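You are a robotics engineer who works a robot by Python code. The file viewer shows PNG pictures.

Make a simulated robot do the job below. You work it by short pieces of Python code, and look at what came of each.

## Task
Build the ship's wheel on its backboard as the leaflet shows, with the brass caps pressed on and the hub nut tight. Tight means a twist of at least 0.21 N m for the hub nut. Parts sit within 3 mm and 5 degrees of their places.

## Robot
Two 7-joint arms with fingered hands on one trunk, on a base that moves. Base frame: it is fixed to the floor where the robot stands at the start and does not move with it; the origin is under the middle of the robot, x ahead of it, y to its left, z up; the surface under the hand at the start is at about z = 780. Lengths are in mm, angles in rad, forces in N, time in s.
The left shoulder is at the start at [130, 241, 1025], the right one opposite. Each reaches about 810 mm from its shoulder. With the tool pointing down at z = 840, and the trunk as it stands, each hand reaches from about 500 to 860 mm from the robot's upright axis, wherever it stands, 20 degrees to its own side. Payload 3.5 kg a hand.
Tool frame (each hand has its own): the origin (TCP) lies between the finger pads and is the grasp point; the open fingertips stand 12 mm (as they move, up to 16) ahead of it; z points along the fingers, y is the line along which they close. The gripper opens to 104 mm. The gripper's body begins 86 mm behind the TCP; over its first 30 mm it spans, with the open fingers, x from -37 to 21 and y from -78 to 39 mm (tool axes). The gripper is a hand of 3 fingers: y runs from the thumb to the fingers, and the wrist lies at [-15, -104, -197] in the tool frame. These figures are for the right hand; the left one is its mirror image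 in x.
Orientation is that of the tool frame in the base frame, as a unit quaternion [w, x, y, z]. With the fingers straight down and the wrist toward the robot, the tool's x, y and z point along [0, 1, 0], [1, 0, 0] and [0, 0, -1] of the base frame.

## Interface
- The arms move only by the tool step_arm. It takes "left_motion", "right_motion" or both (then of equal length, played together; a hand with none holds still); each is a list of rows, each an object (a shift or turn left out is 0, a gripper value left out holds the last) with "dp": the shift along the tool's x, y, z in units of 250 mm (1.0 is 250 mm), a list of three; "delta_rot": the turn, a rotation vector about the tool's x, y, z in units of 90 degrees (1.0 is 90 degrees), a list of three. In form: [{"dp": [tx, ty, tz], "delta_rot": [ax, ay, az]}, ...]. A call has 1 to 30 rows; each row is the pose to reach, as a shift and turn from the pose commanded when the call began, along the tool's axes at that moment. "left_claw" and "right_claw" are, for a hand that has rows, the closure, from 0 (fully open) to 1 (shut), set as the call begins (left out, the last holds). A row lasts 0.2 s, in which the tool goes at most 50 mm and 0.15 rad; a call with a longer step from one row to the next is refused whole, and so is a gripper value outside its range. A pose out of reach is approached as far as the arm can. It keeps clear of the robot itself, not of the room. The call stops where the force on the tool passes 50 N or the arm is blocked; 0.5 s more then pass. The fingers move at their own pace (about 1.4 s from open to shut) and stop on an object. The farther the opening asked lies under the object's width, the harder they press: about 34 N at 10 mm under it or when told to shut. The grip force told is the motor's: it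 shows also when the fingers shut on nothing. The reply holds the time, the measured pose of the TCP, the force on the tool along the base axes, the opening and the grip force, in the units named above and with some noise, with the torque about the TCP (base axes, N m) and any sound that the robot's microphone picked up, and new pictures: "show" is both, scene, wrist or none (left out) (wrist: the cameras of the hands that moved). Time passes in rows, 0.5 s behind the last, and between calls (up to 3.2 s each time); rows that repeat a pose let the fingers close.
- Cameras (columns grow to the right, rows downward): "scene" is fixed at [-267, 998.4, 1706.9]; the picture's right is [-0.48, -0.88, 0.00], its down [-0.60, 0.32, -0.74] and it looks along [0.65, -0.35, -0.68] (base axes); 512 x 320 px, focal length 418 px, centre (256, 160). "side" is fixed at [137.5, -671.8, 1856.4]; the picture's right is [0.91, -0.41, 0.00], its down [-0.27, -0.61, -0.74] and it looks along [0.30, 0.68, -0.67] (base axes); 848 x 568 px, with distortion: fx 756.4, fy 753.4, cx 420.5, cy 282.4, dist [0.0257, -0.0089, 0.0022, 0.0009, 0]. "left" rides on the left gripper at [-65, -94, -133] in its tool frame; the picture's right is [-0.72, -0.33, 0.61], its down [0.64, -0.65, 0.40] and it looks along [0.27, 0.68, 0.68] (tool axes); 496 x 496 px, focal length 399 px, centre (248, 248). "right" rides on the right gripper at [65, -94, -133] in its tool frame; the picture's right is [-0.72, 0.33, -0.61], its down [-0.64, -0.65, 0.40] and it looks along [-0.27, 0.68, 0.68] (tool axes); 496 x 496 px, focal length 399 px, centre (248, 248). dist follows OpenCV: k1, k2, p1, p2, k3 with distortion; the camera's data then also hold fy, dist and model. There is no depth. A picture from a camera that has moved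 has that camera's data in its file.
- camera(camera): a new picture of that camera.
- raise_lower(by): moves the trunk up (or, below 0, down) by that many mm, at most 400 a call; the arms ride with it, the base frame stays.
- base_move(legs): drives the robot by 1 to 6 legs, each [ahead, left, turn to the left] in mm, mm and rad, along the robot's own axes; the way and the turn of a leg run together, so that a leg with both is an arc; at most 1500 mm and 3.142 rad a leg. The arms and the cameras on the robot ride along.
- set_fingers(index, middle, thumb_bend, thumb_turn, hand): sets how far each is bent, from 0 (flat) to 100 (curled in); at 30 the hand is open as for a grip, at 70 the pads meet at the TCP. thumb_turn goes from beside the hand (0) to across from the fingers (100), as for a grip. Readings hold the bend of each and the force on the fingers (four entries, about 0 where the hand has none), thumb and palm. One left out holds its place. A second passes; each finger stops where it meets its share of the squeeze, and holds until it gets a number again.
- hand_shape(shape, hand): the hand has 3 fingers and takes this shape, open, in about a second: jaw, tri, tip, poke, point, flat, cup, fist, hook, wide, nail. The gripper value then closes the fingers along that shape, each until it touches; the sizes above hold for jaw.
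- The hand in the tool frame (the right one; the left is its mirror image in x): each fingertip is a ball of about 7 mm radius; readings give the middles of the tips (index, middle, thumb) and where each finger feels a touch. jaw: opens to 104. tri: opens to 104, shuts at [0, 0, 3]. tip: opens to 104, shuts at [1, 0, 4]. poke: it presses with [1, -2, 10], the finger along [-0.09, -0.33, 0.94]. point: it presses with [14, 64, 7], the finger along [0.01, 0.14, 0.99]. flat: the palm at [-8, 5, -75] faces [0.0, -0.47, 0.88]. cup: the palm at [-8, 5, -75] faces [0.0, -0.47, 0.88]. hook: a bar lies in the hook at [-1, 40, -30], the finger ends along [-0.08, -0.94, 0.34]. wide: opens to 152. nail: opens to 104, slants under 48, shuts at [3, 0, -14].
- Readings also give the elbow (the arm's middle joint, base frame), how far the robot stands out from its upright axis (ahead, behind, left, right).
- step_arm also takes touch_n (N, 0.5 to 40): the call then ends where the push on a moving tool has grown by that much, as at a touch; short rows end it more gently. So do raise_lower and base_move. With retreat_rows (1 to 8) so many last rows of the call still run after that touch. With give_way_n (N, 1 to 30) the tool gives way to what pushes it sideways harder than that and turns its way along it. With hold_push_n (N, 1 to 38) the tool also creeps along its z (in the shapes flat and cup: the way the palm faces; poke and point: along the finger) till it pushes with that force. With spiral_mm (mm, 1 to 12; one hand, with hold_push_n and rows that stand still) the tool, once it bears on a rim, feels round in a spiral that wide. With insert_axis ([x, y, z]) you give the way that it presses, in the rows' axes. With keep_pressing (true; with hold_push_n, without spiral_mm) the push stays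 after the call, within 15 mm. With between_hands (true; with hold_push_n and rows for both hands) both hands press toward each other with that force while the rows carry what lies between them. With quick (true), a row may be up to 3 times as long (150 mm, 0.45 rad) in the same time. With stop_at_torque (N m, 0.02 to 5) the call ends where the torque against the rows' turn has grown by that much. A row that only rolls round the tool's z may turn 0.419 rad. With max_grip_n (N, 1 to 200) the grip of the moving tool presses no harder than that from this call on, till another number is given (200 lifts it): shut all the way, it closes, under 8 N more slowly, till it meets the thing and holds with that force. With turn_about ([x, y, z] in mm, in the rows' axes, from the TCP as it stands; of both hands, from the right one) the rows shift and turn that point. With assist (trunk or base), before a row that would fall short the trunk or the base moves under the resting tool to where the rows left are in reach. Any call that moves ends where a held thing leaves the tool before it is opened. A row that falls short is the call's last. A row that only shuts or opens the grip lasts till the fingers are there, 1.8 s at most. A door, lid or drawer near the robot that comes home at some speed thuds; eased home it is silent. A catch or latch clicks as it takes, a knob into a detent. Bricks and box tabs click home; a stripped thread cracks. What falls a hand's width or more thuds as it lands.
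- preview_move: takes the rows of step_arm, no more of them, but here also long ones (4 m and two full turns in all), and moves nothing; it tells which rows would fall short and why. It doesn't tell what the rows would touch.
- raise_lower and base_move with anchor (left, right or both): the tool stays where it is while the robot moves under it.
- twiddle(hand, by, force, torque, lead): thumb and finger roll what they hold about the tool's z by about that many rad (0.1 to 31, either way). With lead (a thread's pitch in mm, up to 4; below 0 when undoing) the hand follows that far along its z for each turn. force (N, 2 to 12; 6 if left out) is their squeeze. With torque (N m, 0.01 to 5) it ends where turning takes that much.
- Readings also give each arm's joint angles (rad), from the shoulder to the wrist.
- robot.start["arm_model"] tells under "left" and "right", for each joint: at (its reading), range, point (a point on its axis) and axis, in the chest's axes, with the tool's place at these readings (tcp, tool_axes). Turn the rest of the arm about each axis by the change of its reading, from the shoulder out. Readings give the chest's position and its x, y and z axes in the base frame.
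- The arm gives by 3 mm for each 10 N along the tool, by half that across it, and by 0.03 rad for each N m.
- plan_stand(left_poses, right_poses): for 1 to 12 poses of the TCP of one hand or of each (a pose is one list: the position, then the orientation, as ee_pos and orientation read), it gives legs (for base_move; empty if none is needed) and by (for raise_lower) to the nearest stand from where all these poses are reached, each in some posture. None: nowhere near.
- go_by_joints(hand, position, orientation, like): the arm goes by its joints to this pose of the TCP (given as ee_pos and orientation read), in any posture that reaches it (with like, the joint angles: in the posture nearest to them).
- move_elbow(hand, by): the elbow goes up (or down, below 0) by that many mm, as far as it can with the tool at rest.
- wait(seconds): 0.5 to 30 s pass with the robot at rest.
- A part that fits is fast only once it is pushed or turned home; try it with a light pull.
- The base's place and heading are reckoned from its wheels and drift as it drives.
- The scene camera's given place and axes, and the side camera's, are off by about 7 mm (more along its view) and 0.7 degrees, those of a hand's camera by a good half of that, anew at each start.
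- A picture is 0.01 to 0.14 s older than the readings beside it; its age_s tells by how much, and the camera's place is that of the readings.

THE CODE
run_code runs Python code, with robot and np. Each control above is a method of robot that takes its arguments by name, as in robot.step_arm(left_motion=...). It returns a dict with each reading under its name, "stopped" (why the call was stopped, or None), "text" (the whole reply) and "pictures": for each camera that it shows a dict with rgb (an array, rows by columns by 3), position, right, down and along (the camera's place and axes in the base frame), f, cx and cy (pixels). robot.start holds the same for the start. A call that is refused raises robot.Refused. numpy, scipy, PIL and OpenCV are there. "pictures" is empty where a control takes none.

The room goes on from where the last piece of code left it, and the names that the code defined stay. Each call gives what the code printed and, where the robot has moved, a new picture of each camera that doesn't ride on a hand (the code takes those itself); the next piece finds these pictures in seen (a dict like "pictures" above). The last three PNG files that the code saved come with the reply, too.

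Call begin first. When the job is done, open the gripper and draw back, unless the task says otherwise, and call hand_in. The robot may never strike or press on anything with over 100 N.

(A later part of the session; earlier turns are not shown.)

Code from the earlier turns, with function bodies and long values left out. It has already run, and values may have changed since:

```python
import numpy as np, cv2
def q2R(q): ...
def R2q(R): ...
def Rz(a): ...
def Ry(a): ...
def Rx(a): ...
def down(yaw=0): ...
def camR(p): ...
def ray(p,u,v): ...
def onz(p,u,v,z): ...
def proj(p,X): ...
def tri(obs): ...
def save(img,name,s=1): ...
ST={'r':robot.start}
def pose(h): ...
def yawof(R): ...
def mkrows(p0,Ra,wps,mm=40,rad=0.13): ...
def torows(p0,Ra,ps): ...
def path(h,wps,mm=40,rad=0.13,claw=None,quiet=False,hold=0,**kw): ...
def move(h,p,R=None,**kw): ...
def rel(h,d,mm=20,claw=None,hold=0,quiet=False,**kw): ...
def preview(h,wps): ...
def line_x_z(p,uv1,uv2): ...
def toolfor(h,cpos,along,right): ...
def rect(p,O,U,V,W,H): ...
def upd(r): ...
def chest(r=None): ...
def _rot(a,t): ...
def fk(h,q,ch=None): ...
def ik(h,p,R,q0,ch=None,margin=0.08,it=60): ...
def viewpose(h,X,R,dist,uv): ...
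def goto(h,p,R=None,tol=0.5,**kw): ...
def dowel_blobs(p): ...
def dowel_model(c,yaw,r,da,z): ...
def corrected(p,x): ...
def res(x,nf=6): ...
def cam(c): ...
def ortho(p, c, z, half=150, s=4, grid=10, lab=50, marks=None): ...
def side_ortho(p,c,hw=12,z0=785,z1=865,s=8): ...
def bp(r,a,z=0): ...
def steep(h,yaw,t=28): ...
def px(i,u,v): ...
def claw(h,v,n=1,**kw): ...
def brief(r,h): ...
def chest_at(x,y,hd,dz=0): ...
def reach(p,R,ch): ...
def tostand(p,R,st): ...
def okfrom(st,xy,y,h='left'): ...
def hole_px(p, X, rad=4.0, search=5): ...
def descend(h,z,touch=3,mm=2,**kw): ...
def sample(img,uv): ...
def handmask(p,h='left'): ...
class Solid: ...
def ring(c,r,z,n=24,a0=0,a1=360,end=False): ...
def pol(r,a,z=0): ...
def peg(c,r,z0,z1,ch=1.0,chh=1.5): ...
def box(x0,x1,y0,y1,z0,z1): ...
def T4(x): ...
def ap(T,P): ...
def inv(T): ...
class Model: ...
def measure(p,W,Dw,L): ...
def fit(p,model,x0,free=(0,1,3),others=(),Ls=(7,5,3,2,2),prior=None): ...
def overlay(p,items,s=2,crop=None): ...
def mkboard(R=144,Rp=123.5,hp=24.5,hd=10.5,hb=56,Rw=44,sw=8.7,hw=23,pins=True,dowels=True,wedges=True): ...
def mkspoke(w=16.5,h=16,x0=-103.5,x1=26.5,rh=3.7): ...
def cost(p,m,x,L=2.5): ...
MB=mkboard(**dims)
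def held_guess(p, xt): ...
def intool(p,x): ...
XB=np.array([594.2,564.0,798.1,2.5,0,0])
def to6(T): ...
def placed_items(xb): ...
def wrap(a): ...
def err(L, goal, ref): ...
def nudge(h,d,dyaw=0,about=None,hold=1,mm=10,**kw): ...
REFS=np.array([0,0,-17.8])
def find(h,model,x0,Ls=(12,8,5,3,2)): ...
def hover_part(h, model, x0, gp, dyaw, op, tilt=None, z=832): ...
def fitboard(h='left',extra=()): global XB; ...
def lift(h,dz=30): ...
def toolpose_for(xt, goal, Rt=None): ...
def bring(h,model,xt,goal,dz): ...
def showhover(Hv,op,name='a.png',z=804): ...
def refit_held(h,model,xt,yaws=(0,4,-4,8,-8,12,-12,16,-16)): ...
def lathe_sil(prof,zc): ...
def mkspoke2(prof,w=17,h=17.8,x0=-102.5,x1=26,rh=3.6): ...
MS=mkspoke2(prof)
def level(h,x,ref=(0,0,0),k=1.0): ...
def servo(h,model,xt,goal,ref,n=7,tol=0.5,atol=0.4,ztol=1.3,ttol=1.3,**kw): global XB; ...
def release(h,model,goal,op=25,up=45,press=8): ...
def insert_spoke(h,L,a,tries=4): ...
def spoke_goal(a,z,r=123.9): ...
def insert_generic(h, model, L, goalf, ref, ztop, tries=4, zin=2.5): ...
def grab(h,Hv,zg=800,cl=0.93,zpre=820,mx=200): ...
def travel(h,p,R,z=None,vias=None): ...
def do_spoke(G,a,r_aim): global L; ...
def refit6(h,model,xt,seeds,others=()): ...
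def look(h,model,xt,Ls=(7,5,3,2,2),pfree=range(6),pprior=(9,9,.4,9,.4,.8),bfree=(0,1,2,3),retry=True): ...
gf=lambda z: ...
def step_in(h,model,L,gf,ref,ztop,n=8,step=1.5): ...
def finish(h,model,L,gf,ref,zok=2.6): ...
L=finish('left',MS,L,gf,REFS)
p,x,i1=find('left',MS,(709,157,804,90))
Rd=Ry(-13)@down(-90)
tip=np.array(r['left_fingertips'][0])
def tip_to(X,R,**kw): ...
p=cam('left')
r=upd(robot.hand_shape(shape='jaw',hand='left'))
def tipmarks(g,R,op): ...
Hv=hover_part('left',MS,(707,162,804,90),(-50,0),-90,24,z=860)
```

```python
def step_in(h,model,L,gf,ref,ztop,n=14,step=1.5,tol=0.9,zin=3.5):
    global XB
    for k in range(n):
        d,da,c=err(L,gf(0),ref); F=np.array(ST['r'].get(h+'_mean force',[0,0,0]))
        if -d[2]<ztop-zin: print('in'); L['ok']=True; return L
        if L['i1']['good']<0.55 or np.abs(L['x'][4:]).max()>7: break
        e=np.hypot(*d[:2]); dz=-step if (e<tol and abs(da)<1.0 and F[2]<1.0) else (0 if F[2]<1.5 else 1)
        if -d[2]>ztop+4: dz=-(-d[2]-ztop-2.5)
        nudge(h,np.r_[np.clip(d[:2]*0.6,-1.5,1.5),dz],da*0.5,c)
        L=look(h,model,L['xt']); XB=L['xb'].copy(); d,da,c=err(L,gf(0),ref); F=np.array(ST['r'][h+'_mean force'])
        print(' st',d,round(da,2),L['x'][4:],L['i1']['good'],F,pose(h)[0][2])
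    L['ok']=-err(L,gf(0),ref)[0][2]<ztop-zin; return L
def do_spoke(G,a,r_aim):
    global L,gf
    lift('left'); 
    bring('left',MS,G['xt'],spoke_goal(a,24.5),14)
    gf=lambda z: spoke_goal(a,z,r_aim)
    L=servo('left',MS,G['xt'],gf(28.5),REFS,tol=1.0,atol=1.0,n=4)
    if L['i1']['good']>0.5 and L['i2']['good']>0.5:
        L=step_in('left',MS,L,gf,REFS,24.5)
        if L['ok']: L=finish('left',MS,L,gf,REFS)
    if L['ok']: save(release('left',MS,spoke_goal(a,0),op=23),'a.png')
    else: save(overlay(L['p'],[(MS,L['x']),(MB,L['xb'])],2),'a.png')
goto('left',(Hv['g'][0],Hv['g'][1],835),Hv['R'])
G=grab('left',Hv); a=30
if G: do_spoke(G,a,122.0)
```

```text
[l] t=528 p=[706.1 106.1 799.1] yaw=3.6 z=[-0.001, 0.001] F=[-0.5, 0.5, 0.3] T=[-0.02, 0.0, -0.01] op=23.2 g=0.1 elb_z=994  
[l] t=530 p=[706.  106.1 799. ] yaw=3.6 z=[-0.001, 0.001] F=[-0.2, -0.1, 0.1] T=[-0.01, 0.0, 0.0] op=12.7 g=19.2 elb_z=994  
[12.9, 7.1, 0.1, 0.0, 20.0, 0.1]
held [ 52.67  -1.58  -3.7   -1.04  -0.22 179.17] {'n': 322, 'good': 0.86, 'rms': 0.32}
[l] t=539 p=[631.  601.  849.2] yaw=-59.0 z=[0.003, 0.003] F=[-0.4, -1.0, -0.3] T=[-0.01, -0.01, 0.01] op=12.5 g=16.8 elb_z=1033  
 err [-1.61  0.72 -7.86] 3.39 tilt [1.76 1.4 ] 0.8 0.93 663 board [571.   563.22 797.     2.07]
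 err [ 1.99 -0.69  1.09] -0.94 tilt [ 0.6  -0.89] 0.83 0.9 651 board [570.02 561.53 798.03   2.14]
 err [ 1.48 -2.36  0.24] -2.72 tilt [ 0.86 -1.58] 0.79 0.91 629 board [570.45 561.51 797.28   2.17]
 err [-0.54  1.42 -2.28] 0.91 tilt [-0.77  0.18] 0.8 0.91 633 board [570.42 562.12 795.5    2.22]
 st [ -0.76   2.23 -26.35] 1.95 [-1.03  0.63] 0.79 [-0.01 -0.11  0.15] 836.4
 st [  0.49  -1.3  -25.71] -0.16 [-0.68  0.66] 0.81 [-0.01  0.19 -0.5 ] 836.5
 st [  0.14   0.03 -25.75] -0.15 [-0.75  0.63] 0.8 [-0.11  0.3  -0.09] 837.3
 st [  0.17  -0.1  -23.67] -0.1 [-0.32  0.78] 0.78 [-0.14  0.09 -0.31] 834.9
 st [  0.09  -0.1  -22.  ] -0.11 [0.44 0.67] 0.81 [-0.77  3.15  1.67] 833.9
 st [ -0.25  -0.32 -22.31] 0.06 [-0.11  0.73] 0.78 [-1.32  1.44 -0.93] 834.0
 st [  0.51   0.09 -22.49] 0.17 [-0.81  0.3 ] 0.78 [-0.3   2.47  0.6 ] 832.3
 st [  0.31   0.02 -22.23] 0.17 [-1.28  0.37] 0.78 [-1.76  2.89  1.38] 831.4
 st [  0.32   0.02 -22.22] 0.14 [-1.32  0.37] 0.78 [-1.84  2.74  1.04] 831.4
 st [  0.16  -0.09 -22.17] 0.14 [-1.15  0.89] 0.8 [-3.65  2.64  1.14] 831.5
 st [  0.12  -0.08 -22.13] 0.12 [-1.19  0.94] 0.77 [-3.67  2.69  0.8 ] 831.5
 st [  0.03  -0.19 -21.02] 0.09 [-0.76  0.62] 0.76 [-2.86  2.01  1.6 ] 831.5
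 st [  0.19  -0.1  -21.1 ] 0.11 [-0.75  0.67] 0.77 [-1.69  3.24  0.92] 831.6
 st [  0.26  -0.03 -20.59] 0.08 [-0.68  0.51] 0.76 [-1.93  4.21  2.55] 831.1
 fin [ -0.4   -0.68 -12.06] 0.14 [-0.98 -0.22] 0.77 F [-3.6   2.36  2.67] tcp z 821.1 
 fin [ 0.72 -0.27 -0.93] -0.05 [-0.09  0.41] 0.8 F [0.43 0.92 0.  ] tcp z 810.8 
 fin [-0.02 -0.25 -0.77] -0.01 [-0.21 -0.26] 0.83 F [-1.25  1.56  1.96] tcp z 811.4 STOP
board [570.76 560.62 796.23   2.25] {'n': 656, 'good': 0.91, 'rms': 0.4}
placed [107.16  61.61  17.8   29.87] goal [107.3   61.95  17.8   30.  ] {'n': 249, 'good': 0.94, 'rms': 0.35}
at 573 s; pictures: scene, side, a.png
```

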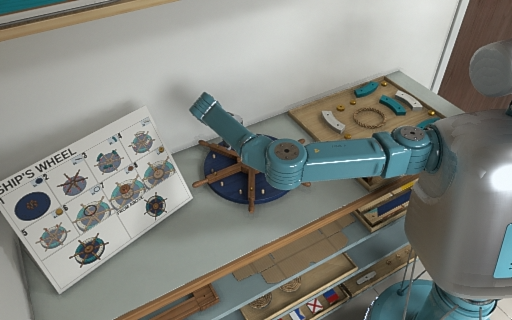

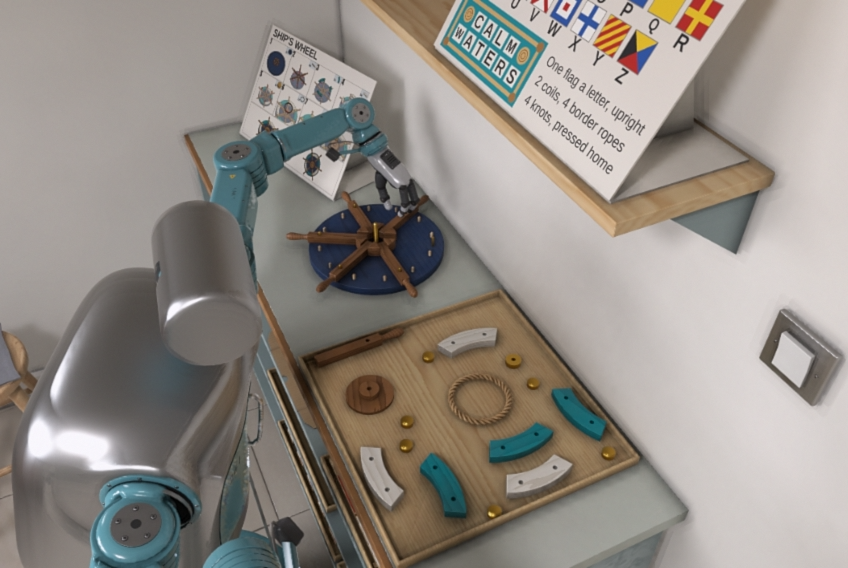

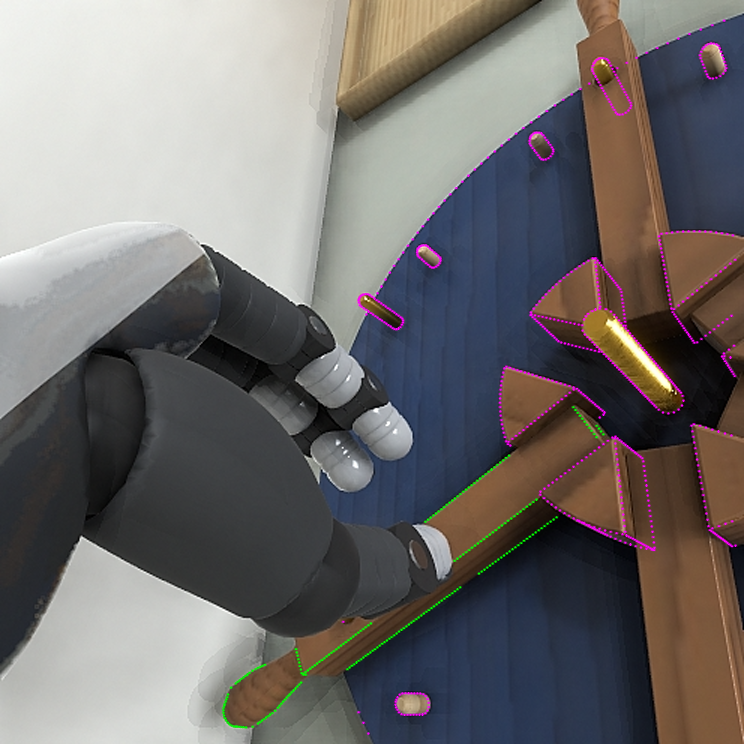

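```python
travel('left',(540,330,930),down(-10),z=930)
cur=ST['r']['robot x, y, heading']; print(cur)
for st in [(-7,152,-25),(-7,152,-10),(-7,152,0),(-100,152,-25),(-100,152,-10),(-100,60,-10),(-100,60,0),(-7,0,0),(-100,0,0),(-60,-60,0)]:
    w=[tostand((415,286,z),down(92),st) for z in (900,800)]
    t=preview('left',w)['text']; print(st,t[:170].replace('\n',' '))
travel('left',(415,286,860),down(-88))
p,x,i1=find('left',MS,(444,285,804,2)); print(x,i1)
save(np.hstack([overlay(p,[(MS,x)],1.5),ortho(p,(420,270),804,(93,93),4)]),'a.png')
```

```text
[-6.9, 152.5, -0.441]
(-7, 152, -25) left hand would fall short: row 1, 2 (row 1: joint 4 at its end (1 is at the shoulder); short by 129.0 mm and 1.658 rad; the last pose is in reach with the trunk moved by
(-7, 152, -10) left hand would fall short: row 1, 2 (row 1: joint 4 at its end (1 is at the shoulder); short by 182.0 mm and 1.414 rad; another posture of the arm reaches the last pose;
(-7, 152, 0) left hand would fall short: row 1, 2 (row 1: joint 4 at its end (1 is at the shoulder); short by 245.0 mm and 1.239 rad; another posture of the arm reaches the last pose;
(-100, 152, -25) left hand would fall short: row 1, 2 (row 1: joint 4 at its end (1 is at the shoulder); short by 57.0 mm and 1.536 rad; another posture of the arm reaches the last pose; 
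(-100, 152, -10) every row is in reach left fingertips at the last pose, as now bent (base frame): [[536.0, 162.0, 797.0], [519.0, 167.0, 797.0], [521.0, 126.0, 798.0]]
(-100, 60, -10) every row is in reach left fingertips at the last pose, as now bent (base frame): [[559.0, 251.0, 796.0], [543.0, 256.0, 796.0], [545.0, 215.0, 798.0]]
(-100, 60, 0) every row is in reach left fingertips at the last pose, as now bent (base frame): [[568.0, 151.0, 797.0], [553.0, 159.0, 797.0], [548.0, 118.0, 798.0]]
(-7, 0, 0) left hand would fall short: row 1, 2 (row 1: joint 4 at its end (1 is at the shoulder); short by 101.0 mm and 1.187 rad; another posture of the arm reaches the last pose;
(-100, 0, 0) every row is in reach left fingertips at the last pose, as now bent (base frame): [[594.0, 205.0, 797.0], [578.0, 213.0, 797.0], [573.0, 173.0, 798.0]]
(-60, -60, 0) every row is in reach left fingertips at the last pose, as now bent (base frame): [[583.0, 277.0, 796.0], [568.0, 284.0, 796.0], [563.0, 244.0, 797.0]]
Traceback (most recent call last):
  File "code65", line 7, in <module>
    travel('left',(415,286,860),down(-88))
    ~~~~~~^^^^^^^^^^^^^^^^^^^^^^^^^^^^^^^^
  File "code47", line 11, in travel
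    else: raise RuntimeError(t[:600])
          ^^^^^^^^^^^^^^^^^^^^^^^^^^^
RuntimeError: left hand would fall short: row 4, 5 (row 4: joint 4 at its end (1 is at the shoulder); short by 5.0 mm and 0.0 rad; the last pose is in reach with the trunk moved by 50.0 mm; with assist the robot looks for a place from which the rows are in reach)
left fingertips at the last pose, as now bent (base frame): [[410.0, 267.0, 856.0], [427.0, 267.0, 856.0], [414.0, 305.0, 857.0]]
at 578 s; pictures: scene, side
```

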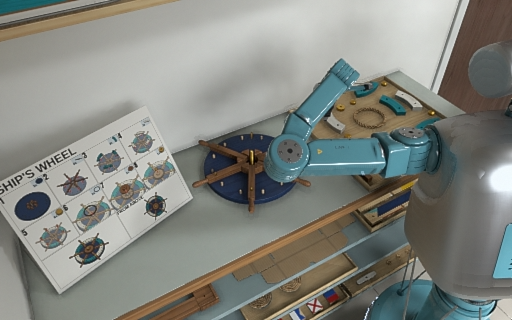

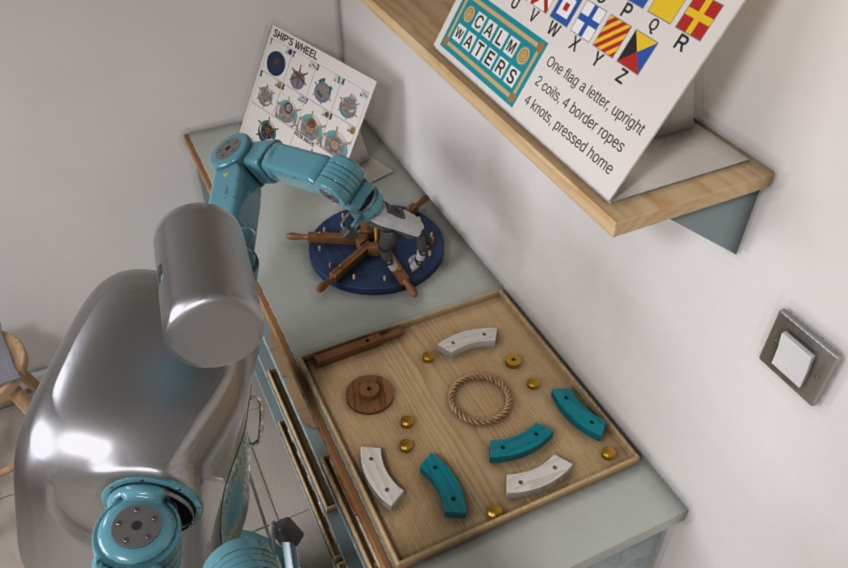

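```python
def stand(x,y,hd):
    c=ST['r']['robot x, y, heading']; dl=Rz(-np.degrees(c[2]))@np.array([x-c[0],y-c[1],0]); dh=float(np.radians(hd)-c[2])
    legs=[[float(dl[0]),float(dl[1]),0.0]]+([[0.,0.,dh]] if abs(dh)>0.02 else [])
    r=upd(robot.base_move(legs=legs)); print('stand',r['stopped'],r['robot x, y, heading'],r['left_ee_pos'],r['right_ee_pos']); return r
stand(-100,110,-10)
claw('left',1-24/104,2)
travel('left',(415,286,860),down(92)); brief(ST['r'],'left')
Hv=hover_part('left',MS,(443,285,804,2),(-30,0),90,24,z=860)
showhover(Hv,23)
```

```text
stand None [-91.1, 115.8, -0.176] [385.1, 426.5, 928.7] [263.5, -356.4, 1050.4]
[l] t=587 p=[414.8 285.  860.2] yaw=92.1 z=[-0.002, -0.002] F=[0.2, -0.5, -0.4] T=[-0.02, -0.03, 0.01] op=23.0 g=0.1 elb_z=1159  
part [447.45 288.1  804.     3.38] {'n': 429, 'good': 0.68, 'rms': 0.35} grip [417.5  286.33]
[l] t=592 p=[413.2 283.3 860.4] yaw=91.9 z=[0.002, 0.0] F=[0.3, 0.3, 0.0] T=[0.02, -0.04, -0.02] op=23.0 g=0.2 elb_z=1162
at 592 s; pictures: scene, side, a.png
```

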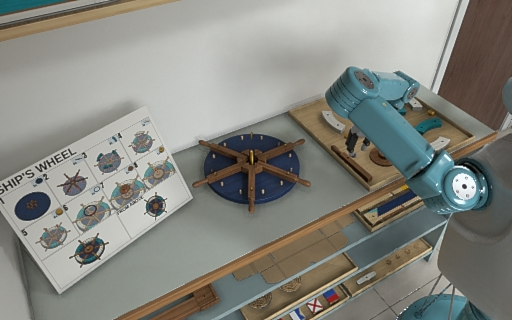

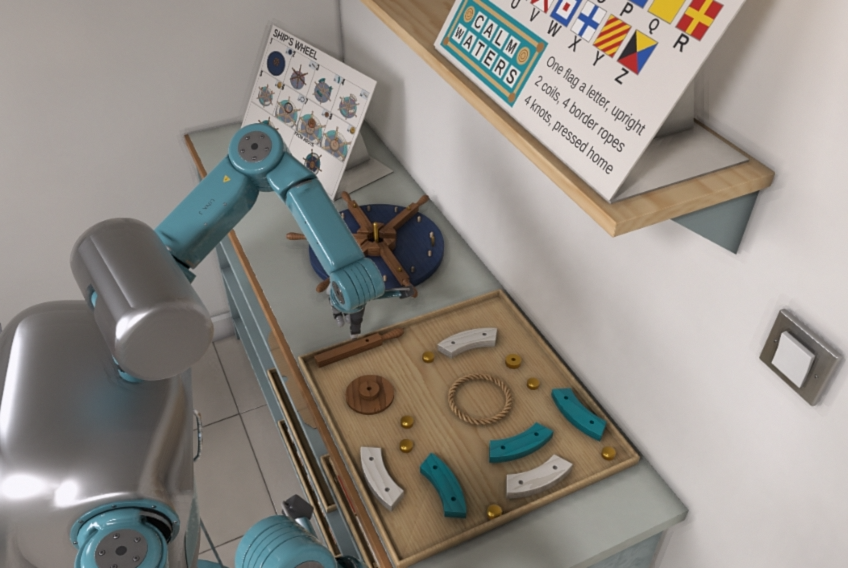

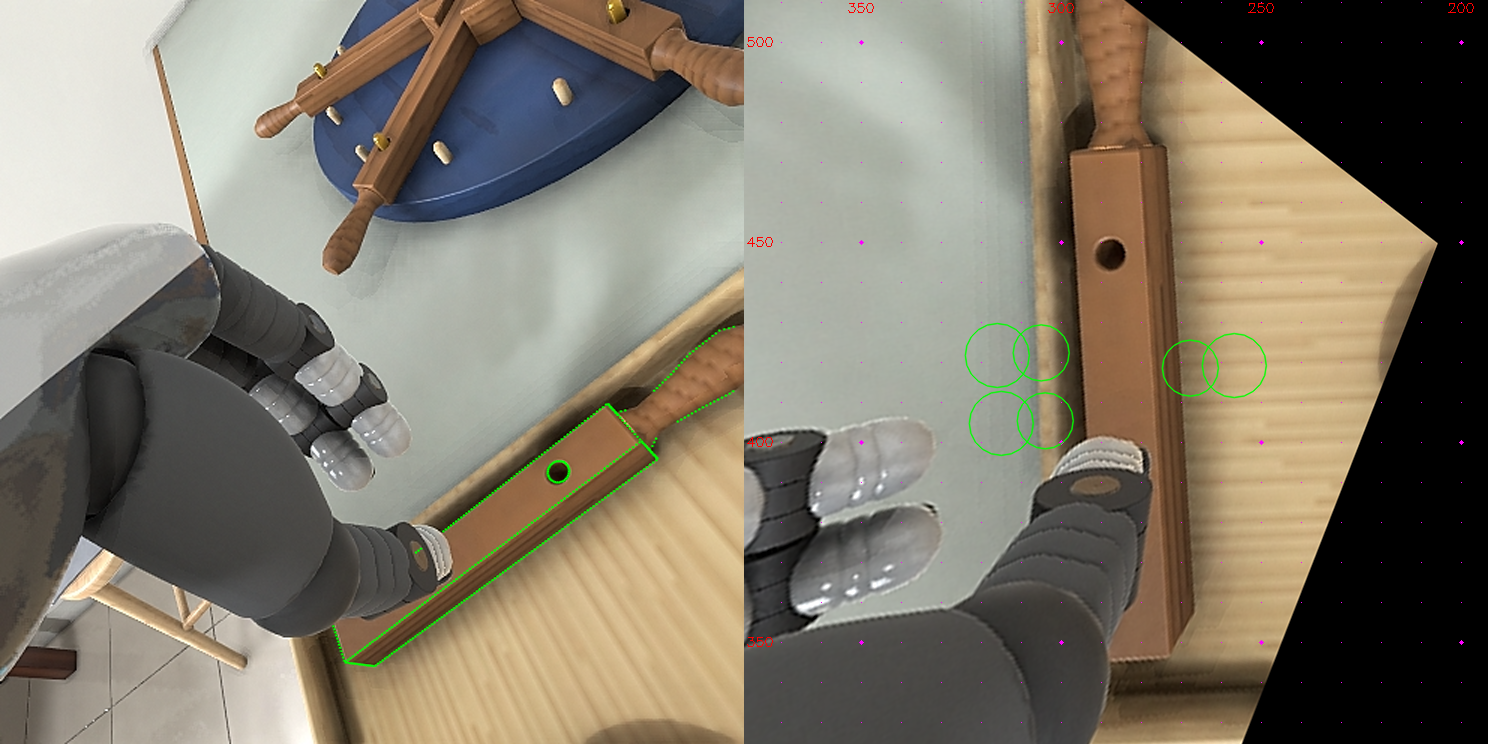

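```python
x6,i6=fit(Hv['p'],MS,Hv['x'],free=(0,1,2,3),Ls=(4,3,2)); print(x6,i6)
r=upd(robot.hand_shape(shape='poke',hand='left')); r=upd(robot.wait(seconds=0.7)); tip=np.array(r['left_fingertips'][0]); print(tip)
Rd=down(92)
tip_to((x6[0],x6[1],840),Rd); tip_to((x6[0],x6[1],817),Rd,mm=8)
r=rel('left',(0,0,-9),mm=1,touch_n=2); print(pose('left')[0]+pose('left')[1]@tip)
r=rel('left',(0,0,0),hold=6,hold_push_n=4,keep_pressing=True); print(r.get('left_touch'),pose('left')[0]+pose('left')[1]@tip)
r=rel('left',(0,-26,0),mm=1.5,hold_push_n=4); print(r.get('left_touch'),pose('left')[0]+pose('left')[1]@tip)
r=rel('left',(0,0,50),mm=8)
r=upd(robot.hand_shape(shape='jaw',hand='left')); claw('left',1-24/104,2)
goto('left',(415,265,860),Rd); p=cam('left')
save(np.hstack([cv2.resize(p['rgb'],(744,744),interpolation=cv2.INTER_CUBIC),ortho(p,(420,270),804,(93,93),4)]),'a.png')
```

```text
[447.23 288.48 803.21   3.43   0.     0.  ] {'n': 430, 'good': 0.69, 'rms': 0.33}
[-1.4 10.5  6.7]
[l] t=602 p=[447.4 278.  817.7] yaw=92.2 z=[0.004, 0.002] F=[1.2, 0.0, -0.2] T=[0.01, 0.01, 0.01] op=0.0 g=0.1 elb_z=1140 STOP:stopped in row 9 (left hand): the force on the tool changed by as much as was asked; the commanded pose now li 
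[448.43 288.56 811.03]
[l] t=604 p=[447.  278.4 813.6] yaw=92.2 z=[0.004, 0.002] F=[0.1, 1.2, 1.7] T=[0.04, 0.03, 0.02] op=0.0 g=0.1 elb_z=1138  
[[-8.8, 1.8, 11.0], None, None] [448.03 288.96 806.93]
[l] t=608 p=[445.2 243.7 796.5] yaw=92.1 z=[0.004, 0.002] F=[-0.7, 0.7, 1.9] T=[0.04, 0.0, 0.0] op=0.0 g=0.1 elb_z=1129  
[[-4.6, 4.8, 11.7], None, None] [446.25 254.26 789.83]
[l] t=610 p=[445.1 244.7 847.1] yaw=92.2 z=[0.004, 0.002] F=[-0.2, 0.0, 1.1] T=[0.02, 0.03, -0.01] op=0.0 g=0.0 elb_z=1151
at 615 s; pictures: scene, side, a.png
```

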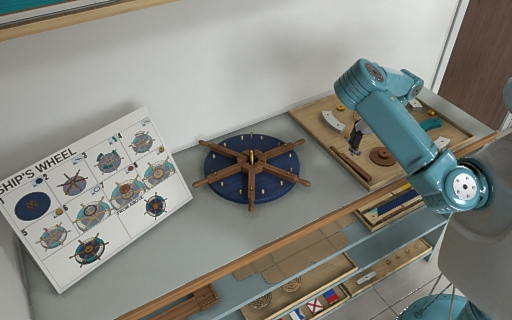

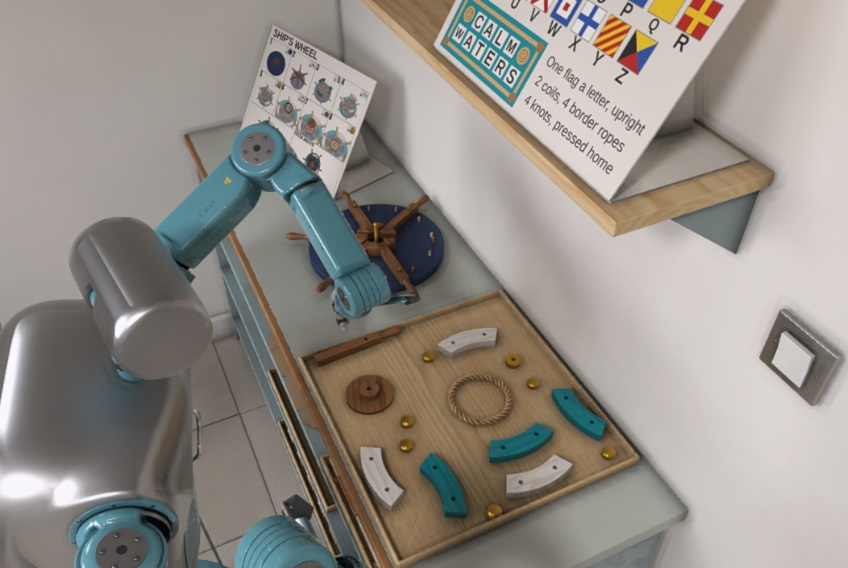

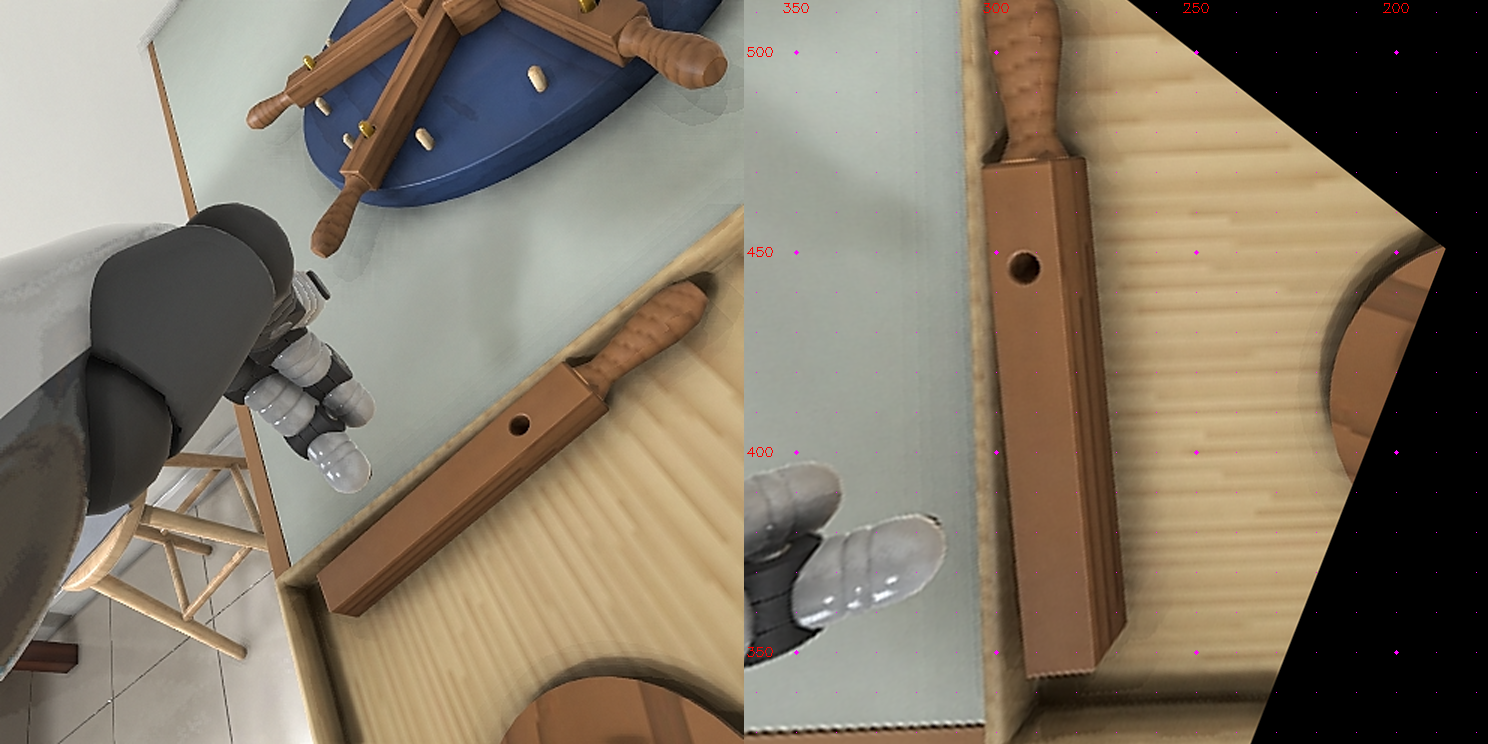

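```python
r=upd(robot.wait(seconds=1)); print(r['left_shape'],r['left_bend'],r['left_fingertips'],r['left_finger forces'],r.get('left_touch'))
goto('left',(415,265,890),Rd)
r=claw('left',0.0,5); print(r['left_shape'],r['left_bend'],r['left_fingertips'],r['left_finger forces'])
r=upd(robot.hand_shape(shape='jaw',hand='left')); r=upd(robot.wait(seconds=1.5)); print(r['left_shape'],r['left_bend'],r['left_fingertips'],r['left_finger forces'])
def shape(h,s):
    r=upd(robot.hand_shape(shape=s,hand=h)); last=None
    for i in range(8):
        r=upd(robot.wait(seconds=0.7)); t=np.array(r[h+'_fingertips'])
        if last is not None and np.abs(t-last).max()<0.8: break
        last=t
    print(s,r[h+'_bend'],r[h+'_fingertips'],r[h+'_finger forces']); return t
tip=shape('left','poke')[0]
```

```text
jaw [46.0, 61.0, 100.0, 0.0] [[1.1, 36.1, 4.4], [12.3, 19.2, 4.6], [-15.1, 45.7, -36.7]] [0.0, 0.0, 0.0, 0.0, 0.1, 0.1] None
jaw [24.0, 30.0, 100.0, 0.0] [[3.6, 66.0, -1.4], [14.1, 58.7, 3.1], [-11.3, 44.9, -40.1]] [0.0, 0.0, 0.1, 0.0, 0.0, 0.0]
jaw [24.0, 30.0, 100.0, 0.0] [[4.8, 66.2, -1.6], [14.1, 58.7, 3.1], [-10.2, 45.4, -40.0]] [0.0, 0.0, 0.0, 0.0, 0.0, 0.1]
poke [71.0, 93.0, 100.0, 100.0] [[-2.4, -1.5, 3.2], [9.1, -3.5, -46.3], [-6.0, -4.1, -41.7]] [0.0, 0.1, 0.1, 0.0, 0.0, 0.1]
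at 632 s; pictures: scene, side
```

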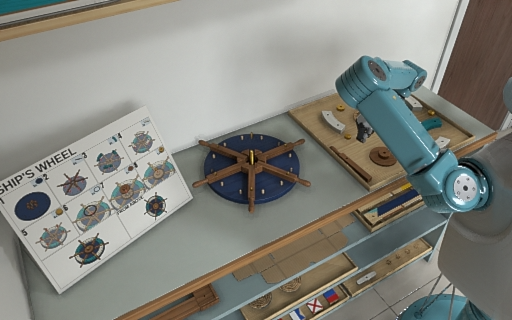

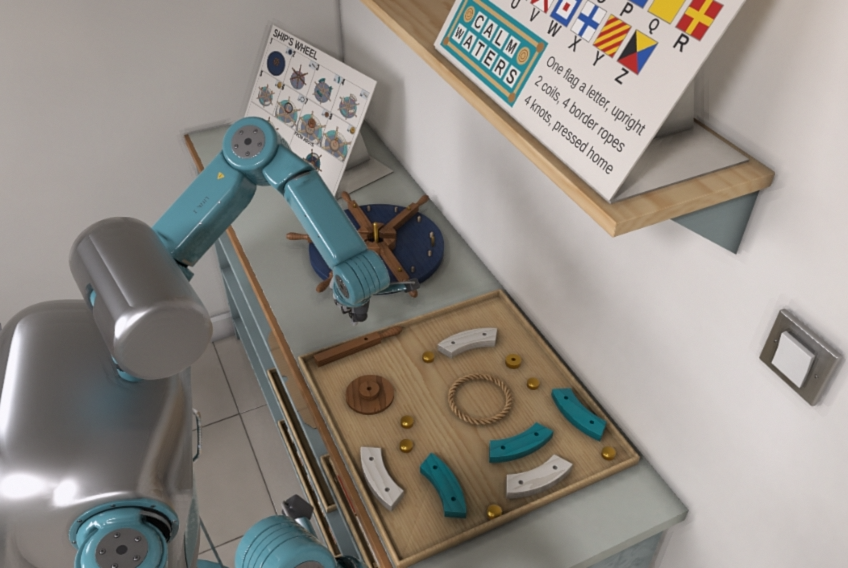

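```python
tip_to((446,292,835),Rd)
p,x,i1=find('left',MS,(446,293,804,5.5)); print(x,i1); r=ST['r']; tip=np.array(r['left_fingertips'][0]); print(tip)
tip_to((x[0],x[1]+0.5,817),Rd,mm=8)
r=rel('left',(0,0,-9),mm=1,touch_n=2); print(pose('left')[0]+pose('left')[1]@tip)
r=rel('left',(0,0,0),hold=6,hold_push_n=3,keep_pressing=True); print(r.get('left_touch'),r['left_fingertips'][0],pose('left')[0]+pose('left')[1]@tip)
p=cam('left')
save(np.hstack([cv2.resize(p['rgb'],(744,744),interpolation=cv2.INTER_CUBIC),ortho(p,(446,290),804,(46.5,46.5),8,marks=[ring(x,3.6,804)])]),'a.png')
```

```text
[447.22 292.27 804.     4.95   0.     0.  ] {'n': 416, 'good': 0.75, 'rms': 0.44}
[-2.4 -1.5  3.2]
[l] t=639 p=[445.9 292.6 815.6] yaw=91.9 z=[0.0, -0.002] F=[0.5, -1.2, 2.2] T=[0.03, -0.07, -0.01] op=0.2 g=0.0 elb_z=1146 STOP:stopped in row 8 (left hand): the force on the tool changed by as much as was asked; the commanded pose now li 
[448.35 291.18 812.4 ]
[l] t=640 p=[446.  292.6 815.7] yaw=91.9 z=[0.0, -0.002] F=[-0.6, -1.2, 2.8] T=[0.02, -0.03, -0.02] op=0.2 g=0.0 elb_z=1147  
[[-4.9, 4.2, 10.9], None, None] [-2.4, 1.2, 3.3] [448.45 291.18 812.5 ]
at 640 s; pictures: scene, side, a.png
```

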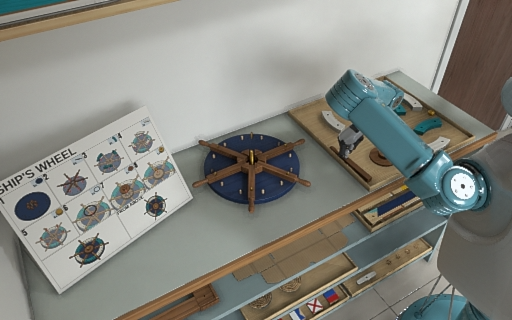

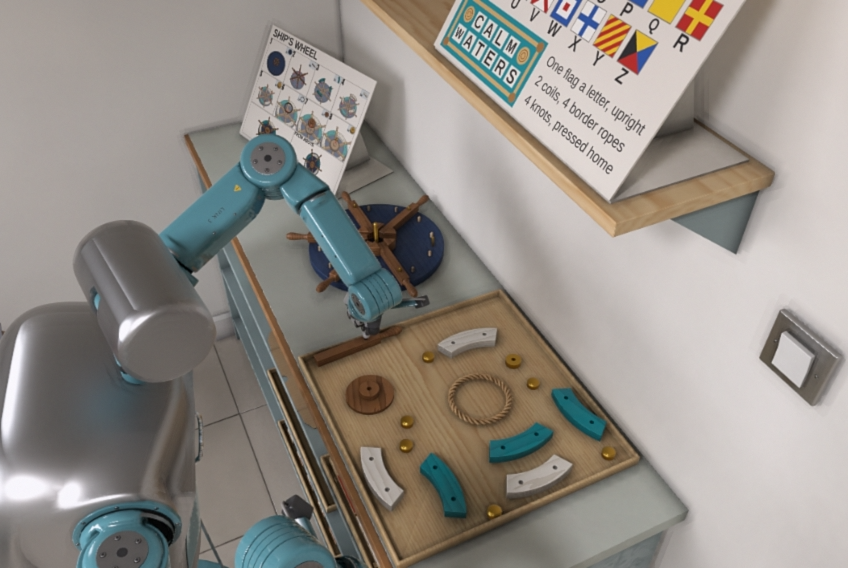

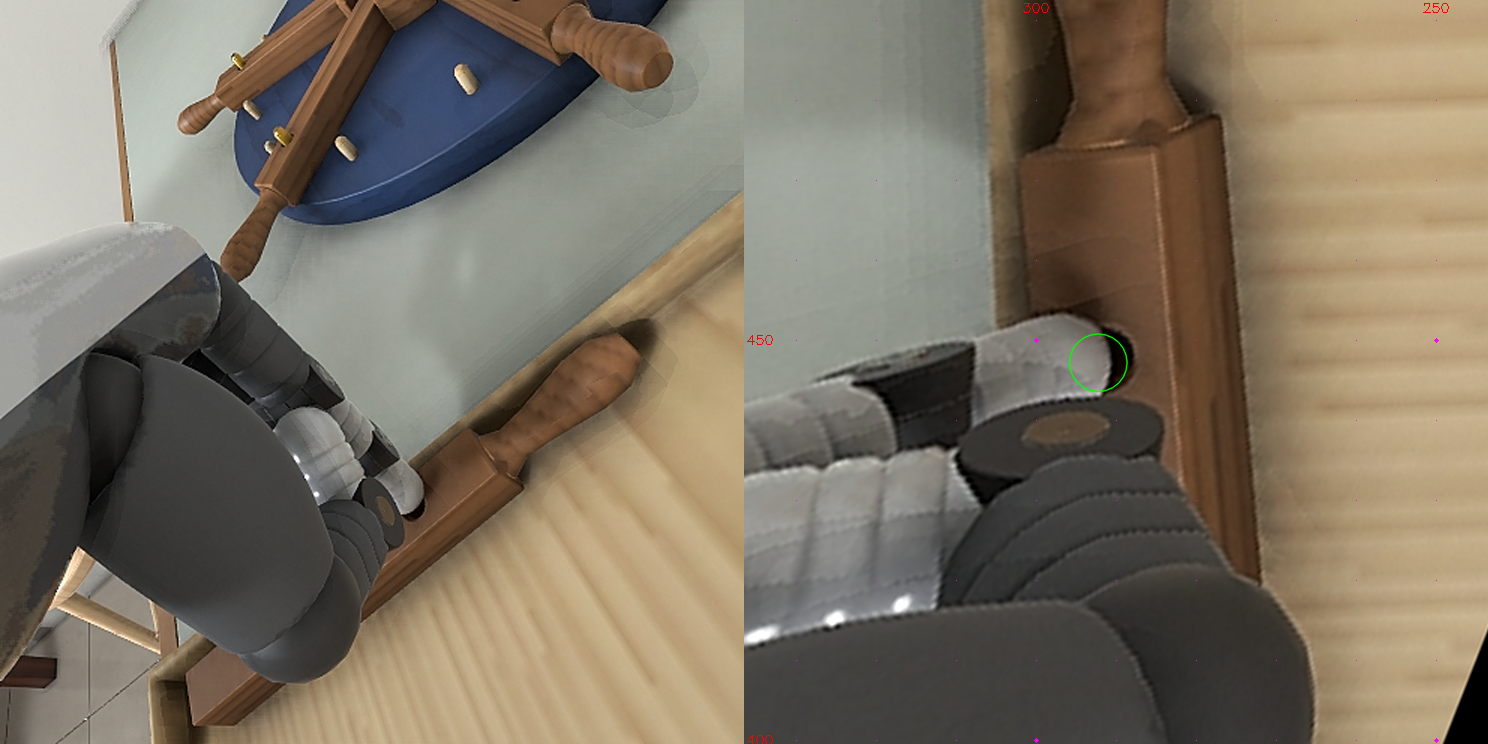

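```python
r=rel('left',(0,-8,0),mm=1,hold_push_n=3.5,keep_pressing=True); print(r.get('left_touch'),r['left_fingertips'][0])
p=cam('left'); best=max([fit(p,MS,[x[0],x[1]-dy,804,x[3]+da],Ls=(8,5,3,2)) for dy in(0,3,6) for da in (0,-3)],key=lambda t:t[1]['good']); print(best)
im1=overlay(p,[(MS,best[0])],1.5)
if x[1]-best[0][1]>2.5:
    r=rel('left',(0,-23,0),mm=1.5,hold_push_n=3.5); print(r.get('left_touch'))
r=rel('left',(0,0,50),mm=8)
p=cam('left')
save(np.hstack([im1,ortho(p,(420,270),804,(93,93),4)]),'a.png')
```

```text
[l] t=642 p=[445.4 286.1 816. ] yaw=91.9 z=[0.0, -0.002] F=[0.6, 1.4, 2.5] T=[0.03, -0.03, 0.01] op=0.2 g=0.0 elb_z=1145  
[[-5.0, 3.0, 11.4], None, None] [-2.2, 0.3, 3.6]
(array([447.18, 291.74, 804.  ,   4.47,   0.  ,   0.  ]), {'n': 298, 'good': 0.78, 'rms': 0.42})
[l] t=644 p=[445.1 284.3 863.6] yaw=91.9 z=[-0.002, -0.002] F=[0.0, 0.6, 0.2] T=[-0.01, 0.0, 0.01] op=0.2 g=0.0 elb_z=1169
at 644 s; pictures: scene, side, a.png
```

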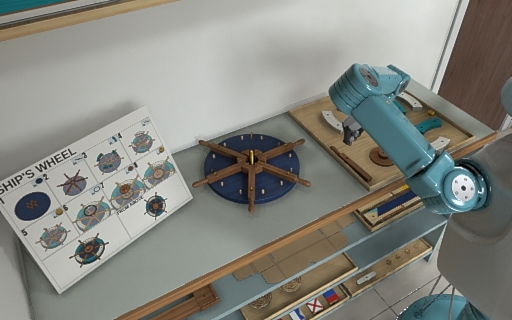

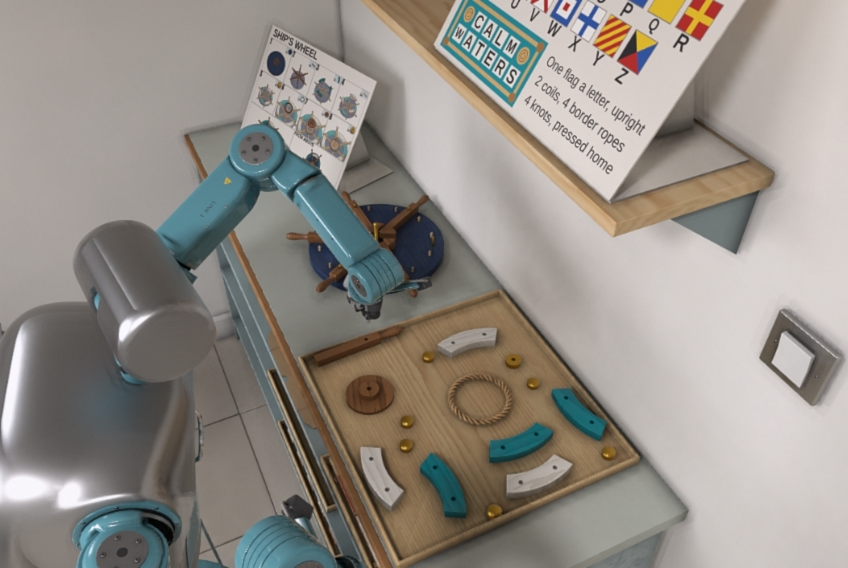

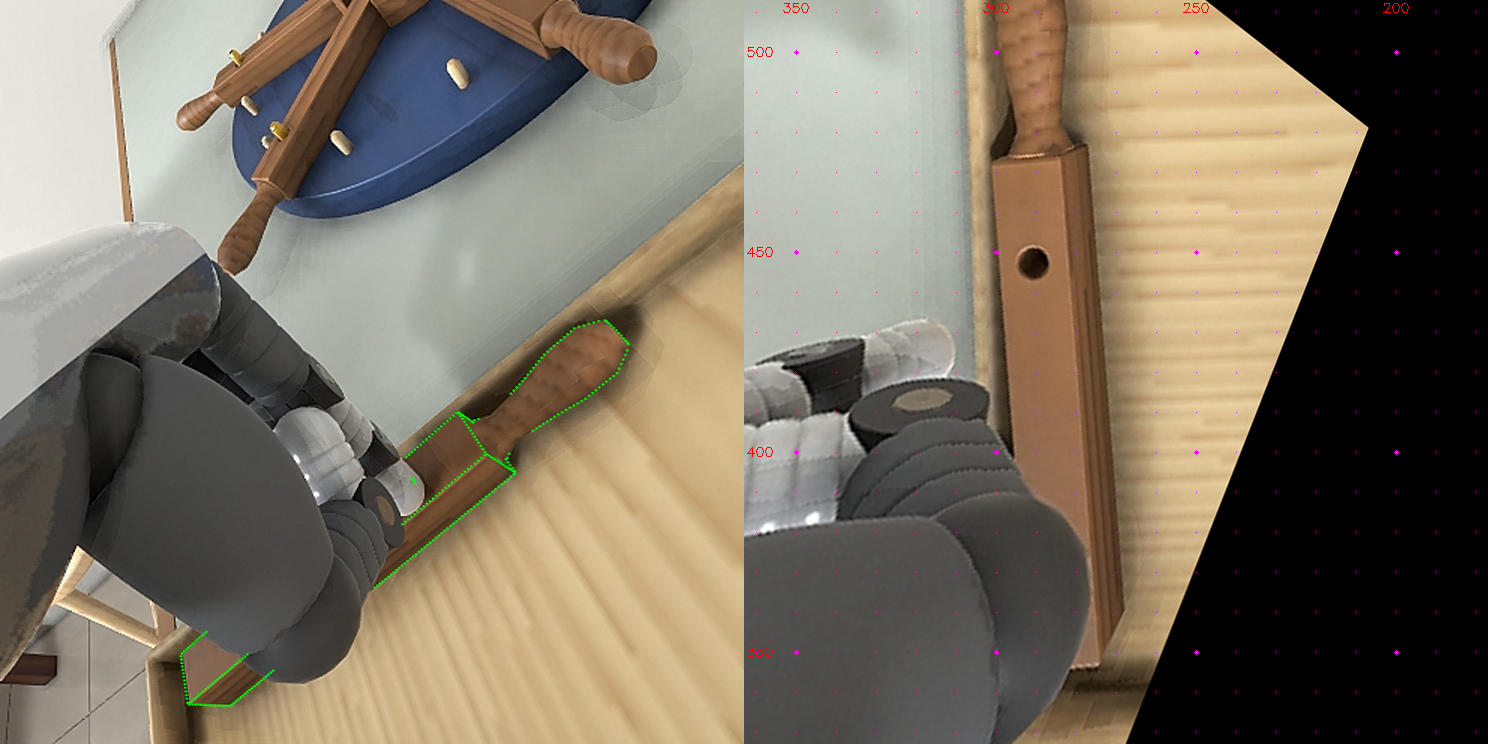

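```python
tip=np.array([-2.4,0,3.3])
tip_to((422,303.5,835),Rd); tip_to((422,303.5,817),Rd,mm=8)
r=rel('left',(0,0,-12),mm=1,touch_n=1.5); print(r.get('left_touch'),pose('left')[0]+pose('left')[1]@tip)
r=rel('left',(0,0,0),hold=4,hold_push_n=1.5,keep_pressing=True); print(r.get('left_touch'),r['left_fingertips'][0],pose('left')[0]+pose('left')[1]@tip)
r=rel('left',(0,-12,-0.5),mm=1,touch_n=6); print(r.get('left_touch'),r['left_fingertips'][0],pose('left')[0]+pose('left')[1]@tip)
p=cam('left'); best=max([fit(p,MS,[447,291.5-dy,804,4.5+da],Ls=(8,5,3,2)) for dy in(0,3,6,9) for da in (0,-3,3)],key=lambda t:t[1]['good']); print(best)
save(overlay(p,[(MS,best[0])],1.5),'a.png')
```

```text
[l] t=651 p=[419.8 303.  811.3] yaw=91.9 z=[-0.0, 0.004] F=[0.1, 1.1, -0.4] T=[0.01, 0.0, -0.02] op=0.2 g=0.1 elb_z=1150 STOP:stopped in row 12 (left hand): the force on the tool changed by as much as was asked; the commanded pose now l 
None [422.2  303.09 808.  ]
[l] t=652 p=[419.3 303.3 810.9] yaw=91.9 z=[-0.0, 0.004] F=[0.9, 0.0, 1.6] T=[0.01, -0.03, -0.02] op=0.2 g=0.1 elb_z=1151  
[[-5.3, 1.7, 10.2], None, None] [-2.8, -1.1, 1.6] [421.7  303.39 807.6 ]
[l] t=656 p=[419.6 290.  809.6] yaw=91.9 z=[-0.0, 0.004] F=[-0.1, 0.3, 0.4] T=[0.01, -0.01, -0.01] op=0.2 g=0.0 elb_z=1165  
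None [-2.5, -0.5, 2.3] [422.   290.09 806.3 ]
(array([447.24, 286.31, 804.  ,   4.7 ,   0.  ,   0.  ]), {'n': 373, 'good': 0.39, 'rms': 0.34})
at 656 s; pictures: scene, side, a.png
```

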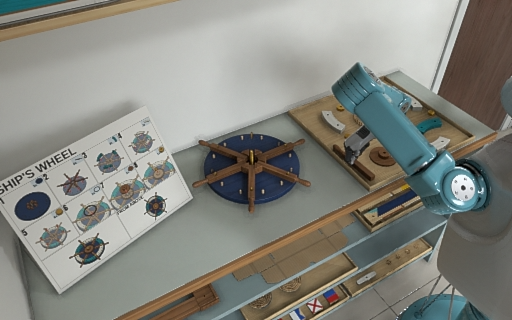

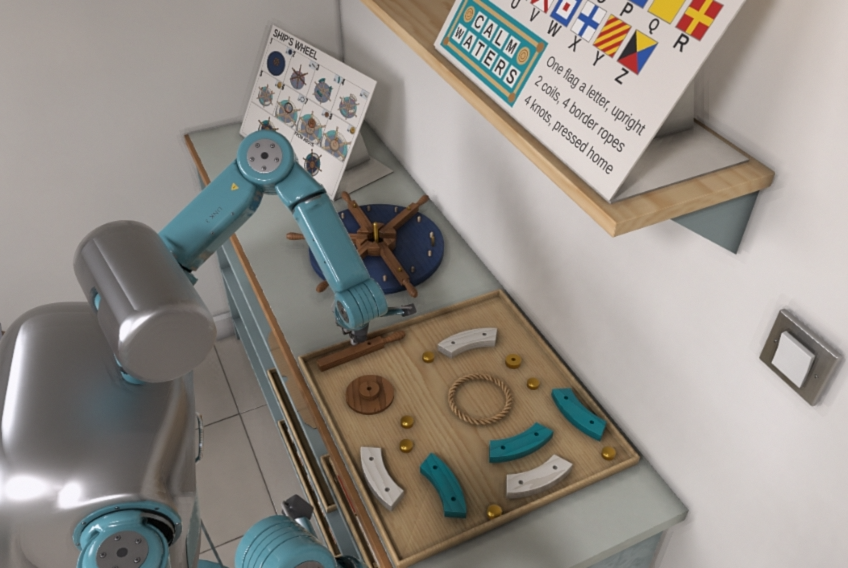

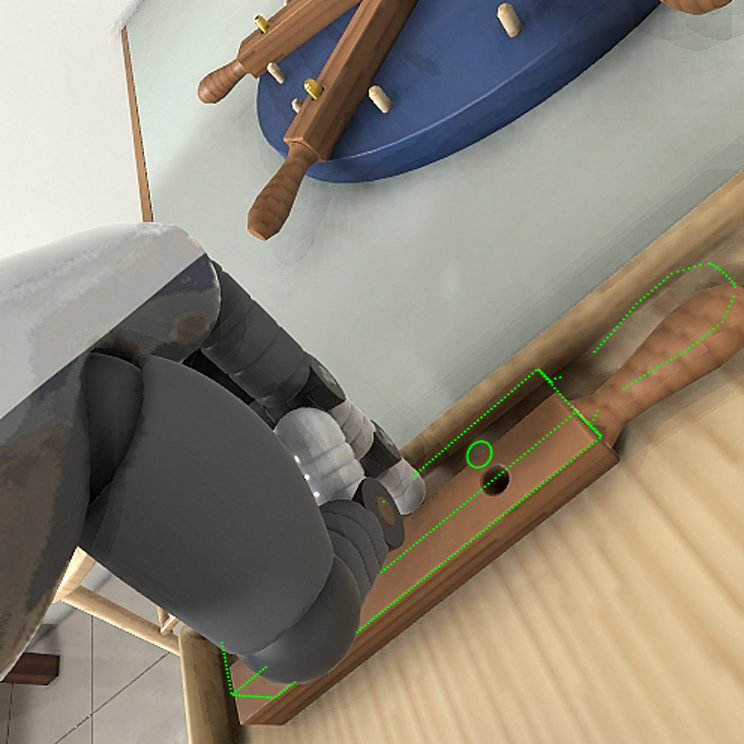

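```python
r=rel('left',(0,-12,-3),mm=1,touch_n=6); r=rel('left',(0,1.5,0),quiet=True); r=rel('left',(0,0,70),mm=8)
def unpoke(h):
    upd(robot.set_fingers(index=25,thumb_bend=30,thumb_turn=97,hand=h)); upd(robot.wait(seconds=0.7))
    r=upd(robot.set_fingers(middle=30,hand=h)); r=upd(robot.wait(seconds=0.7)); print(r[h+'_bend'])
    t=shape(h,'jaw'); assert ST['r'][h+'_bend'][3]>90 and ST['r'][h+'_bend'][2]<40
unpoke('left')
def find(h,model,x0,Ls=(12,8,5,3,2),wide=False):
    upd(robot.wait(seconds=0.5)); p=cam(h); p['hand']=h
    best=None; seeds=[(0,0,0),(3,0,0),(-3,0,0),(0,3,0),(0,-3,0)]
    if wide: seeds+=[(a_,b_,c_) for a_,b_ in [(0,0),(7,0),(-7,0),(0,7),(0,-7)] for c_ in (0,5,-5)]
    for dx,dy,da in seeds:
        x,i1=fit(p,model,np.array(list(x0)+[0]*(6-len(x0)))+[dx,dy,0,da,0,0],free=(0,1,3),Ls=Ls)
        if best is None or i1['good']>best[1]['good']: best=(x,i1)
        if i1['good']>0.85: break
    return p,best[0],best[1]
claw('left',1-24/104,2); goto('left',(415,262,860),Rd)
p,x,i1=find('left',MS,(447,264,804,3),wide=True); print(x,i1)
Hv=hover_part('left',MS,x,(-28,0),90,24,z=860)
showhover(Hv,23)
```

```text
[l] t=658 p=[420.4 279.2 807.5] yaw=91.9 z=[-0.0, 0.004] F=[-1.2, -0.1, -0.6] T=[0.0, 0.01, 0.03] op=0.2 g=0.0 elb_z=1168  
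[l] t=661 p=[420.9 279.6 877.3] yaw=91.9 z=[0.002, 0.004] F=[0.5, 1.0, -0.4] T=[0.02, -0.01, 0.01] op=0.2 g=0.0 elb_z=1193  
[26.0, 43.0, 33.0, 95.0]
jaw [32.0, 30.0, 30.0, 97.0] [[-6.5, 58.3, 3.2], [11.2, 58.9, 4.0], [-1.5, -60.2, 1.3]] [0.0, 0.1, 0.0, 0.1, 0.0, 0.1]
[448.49 266.15 804.     3.9    0.     0.  ] {'n': 441, 'good': 0.7, 'rms': 0.42}
part [449.7 265.3 804.    3.8] {'n': 435, 'good': 0.75, 'rms': 0.49} grip [421.76 263.44]
[l] t=678 p=[420.8 262.5 858.8] yaw=94.0 z=[-0.0, 0.002] F=[0.4, -0.1, -0.3] T=[-0.02, -0.02, 0.01] op=22.0 g=0.0 elb_z=1187
at 678 s; pictures: scene, side, a.png
```

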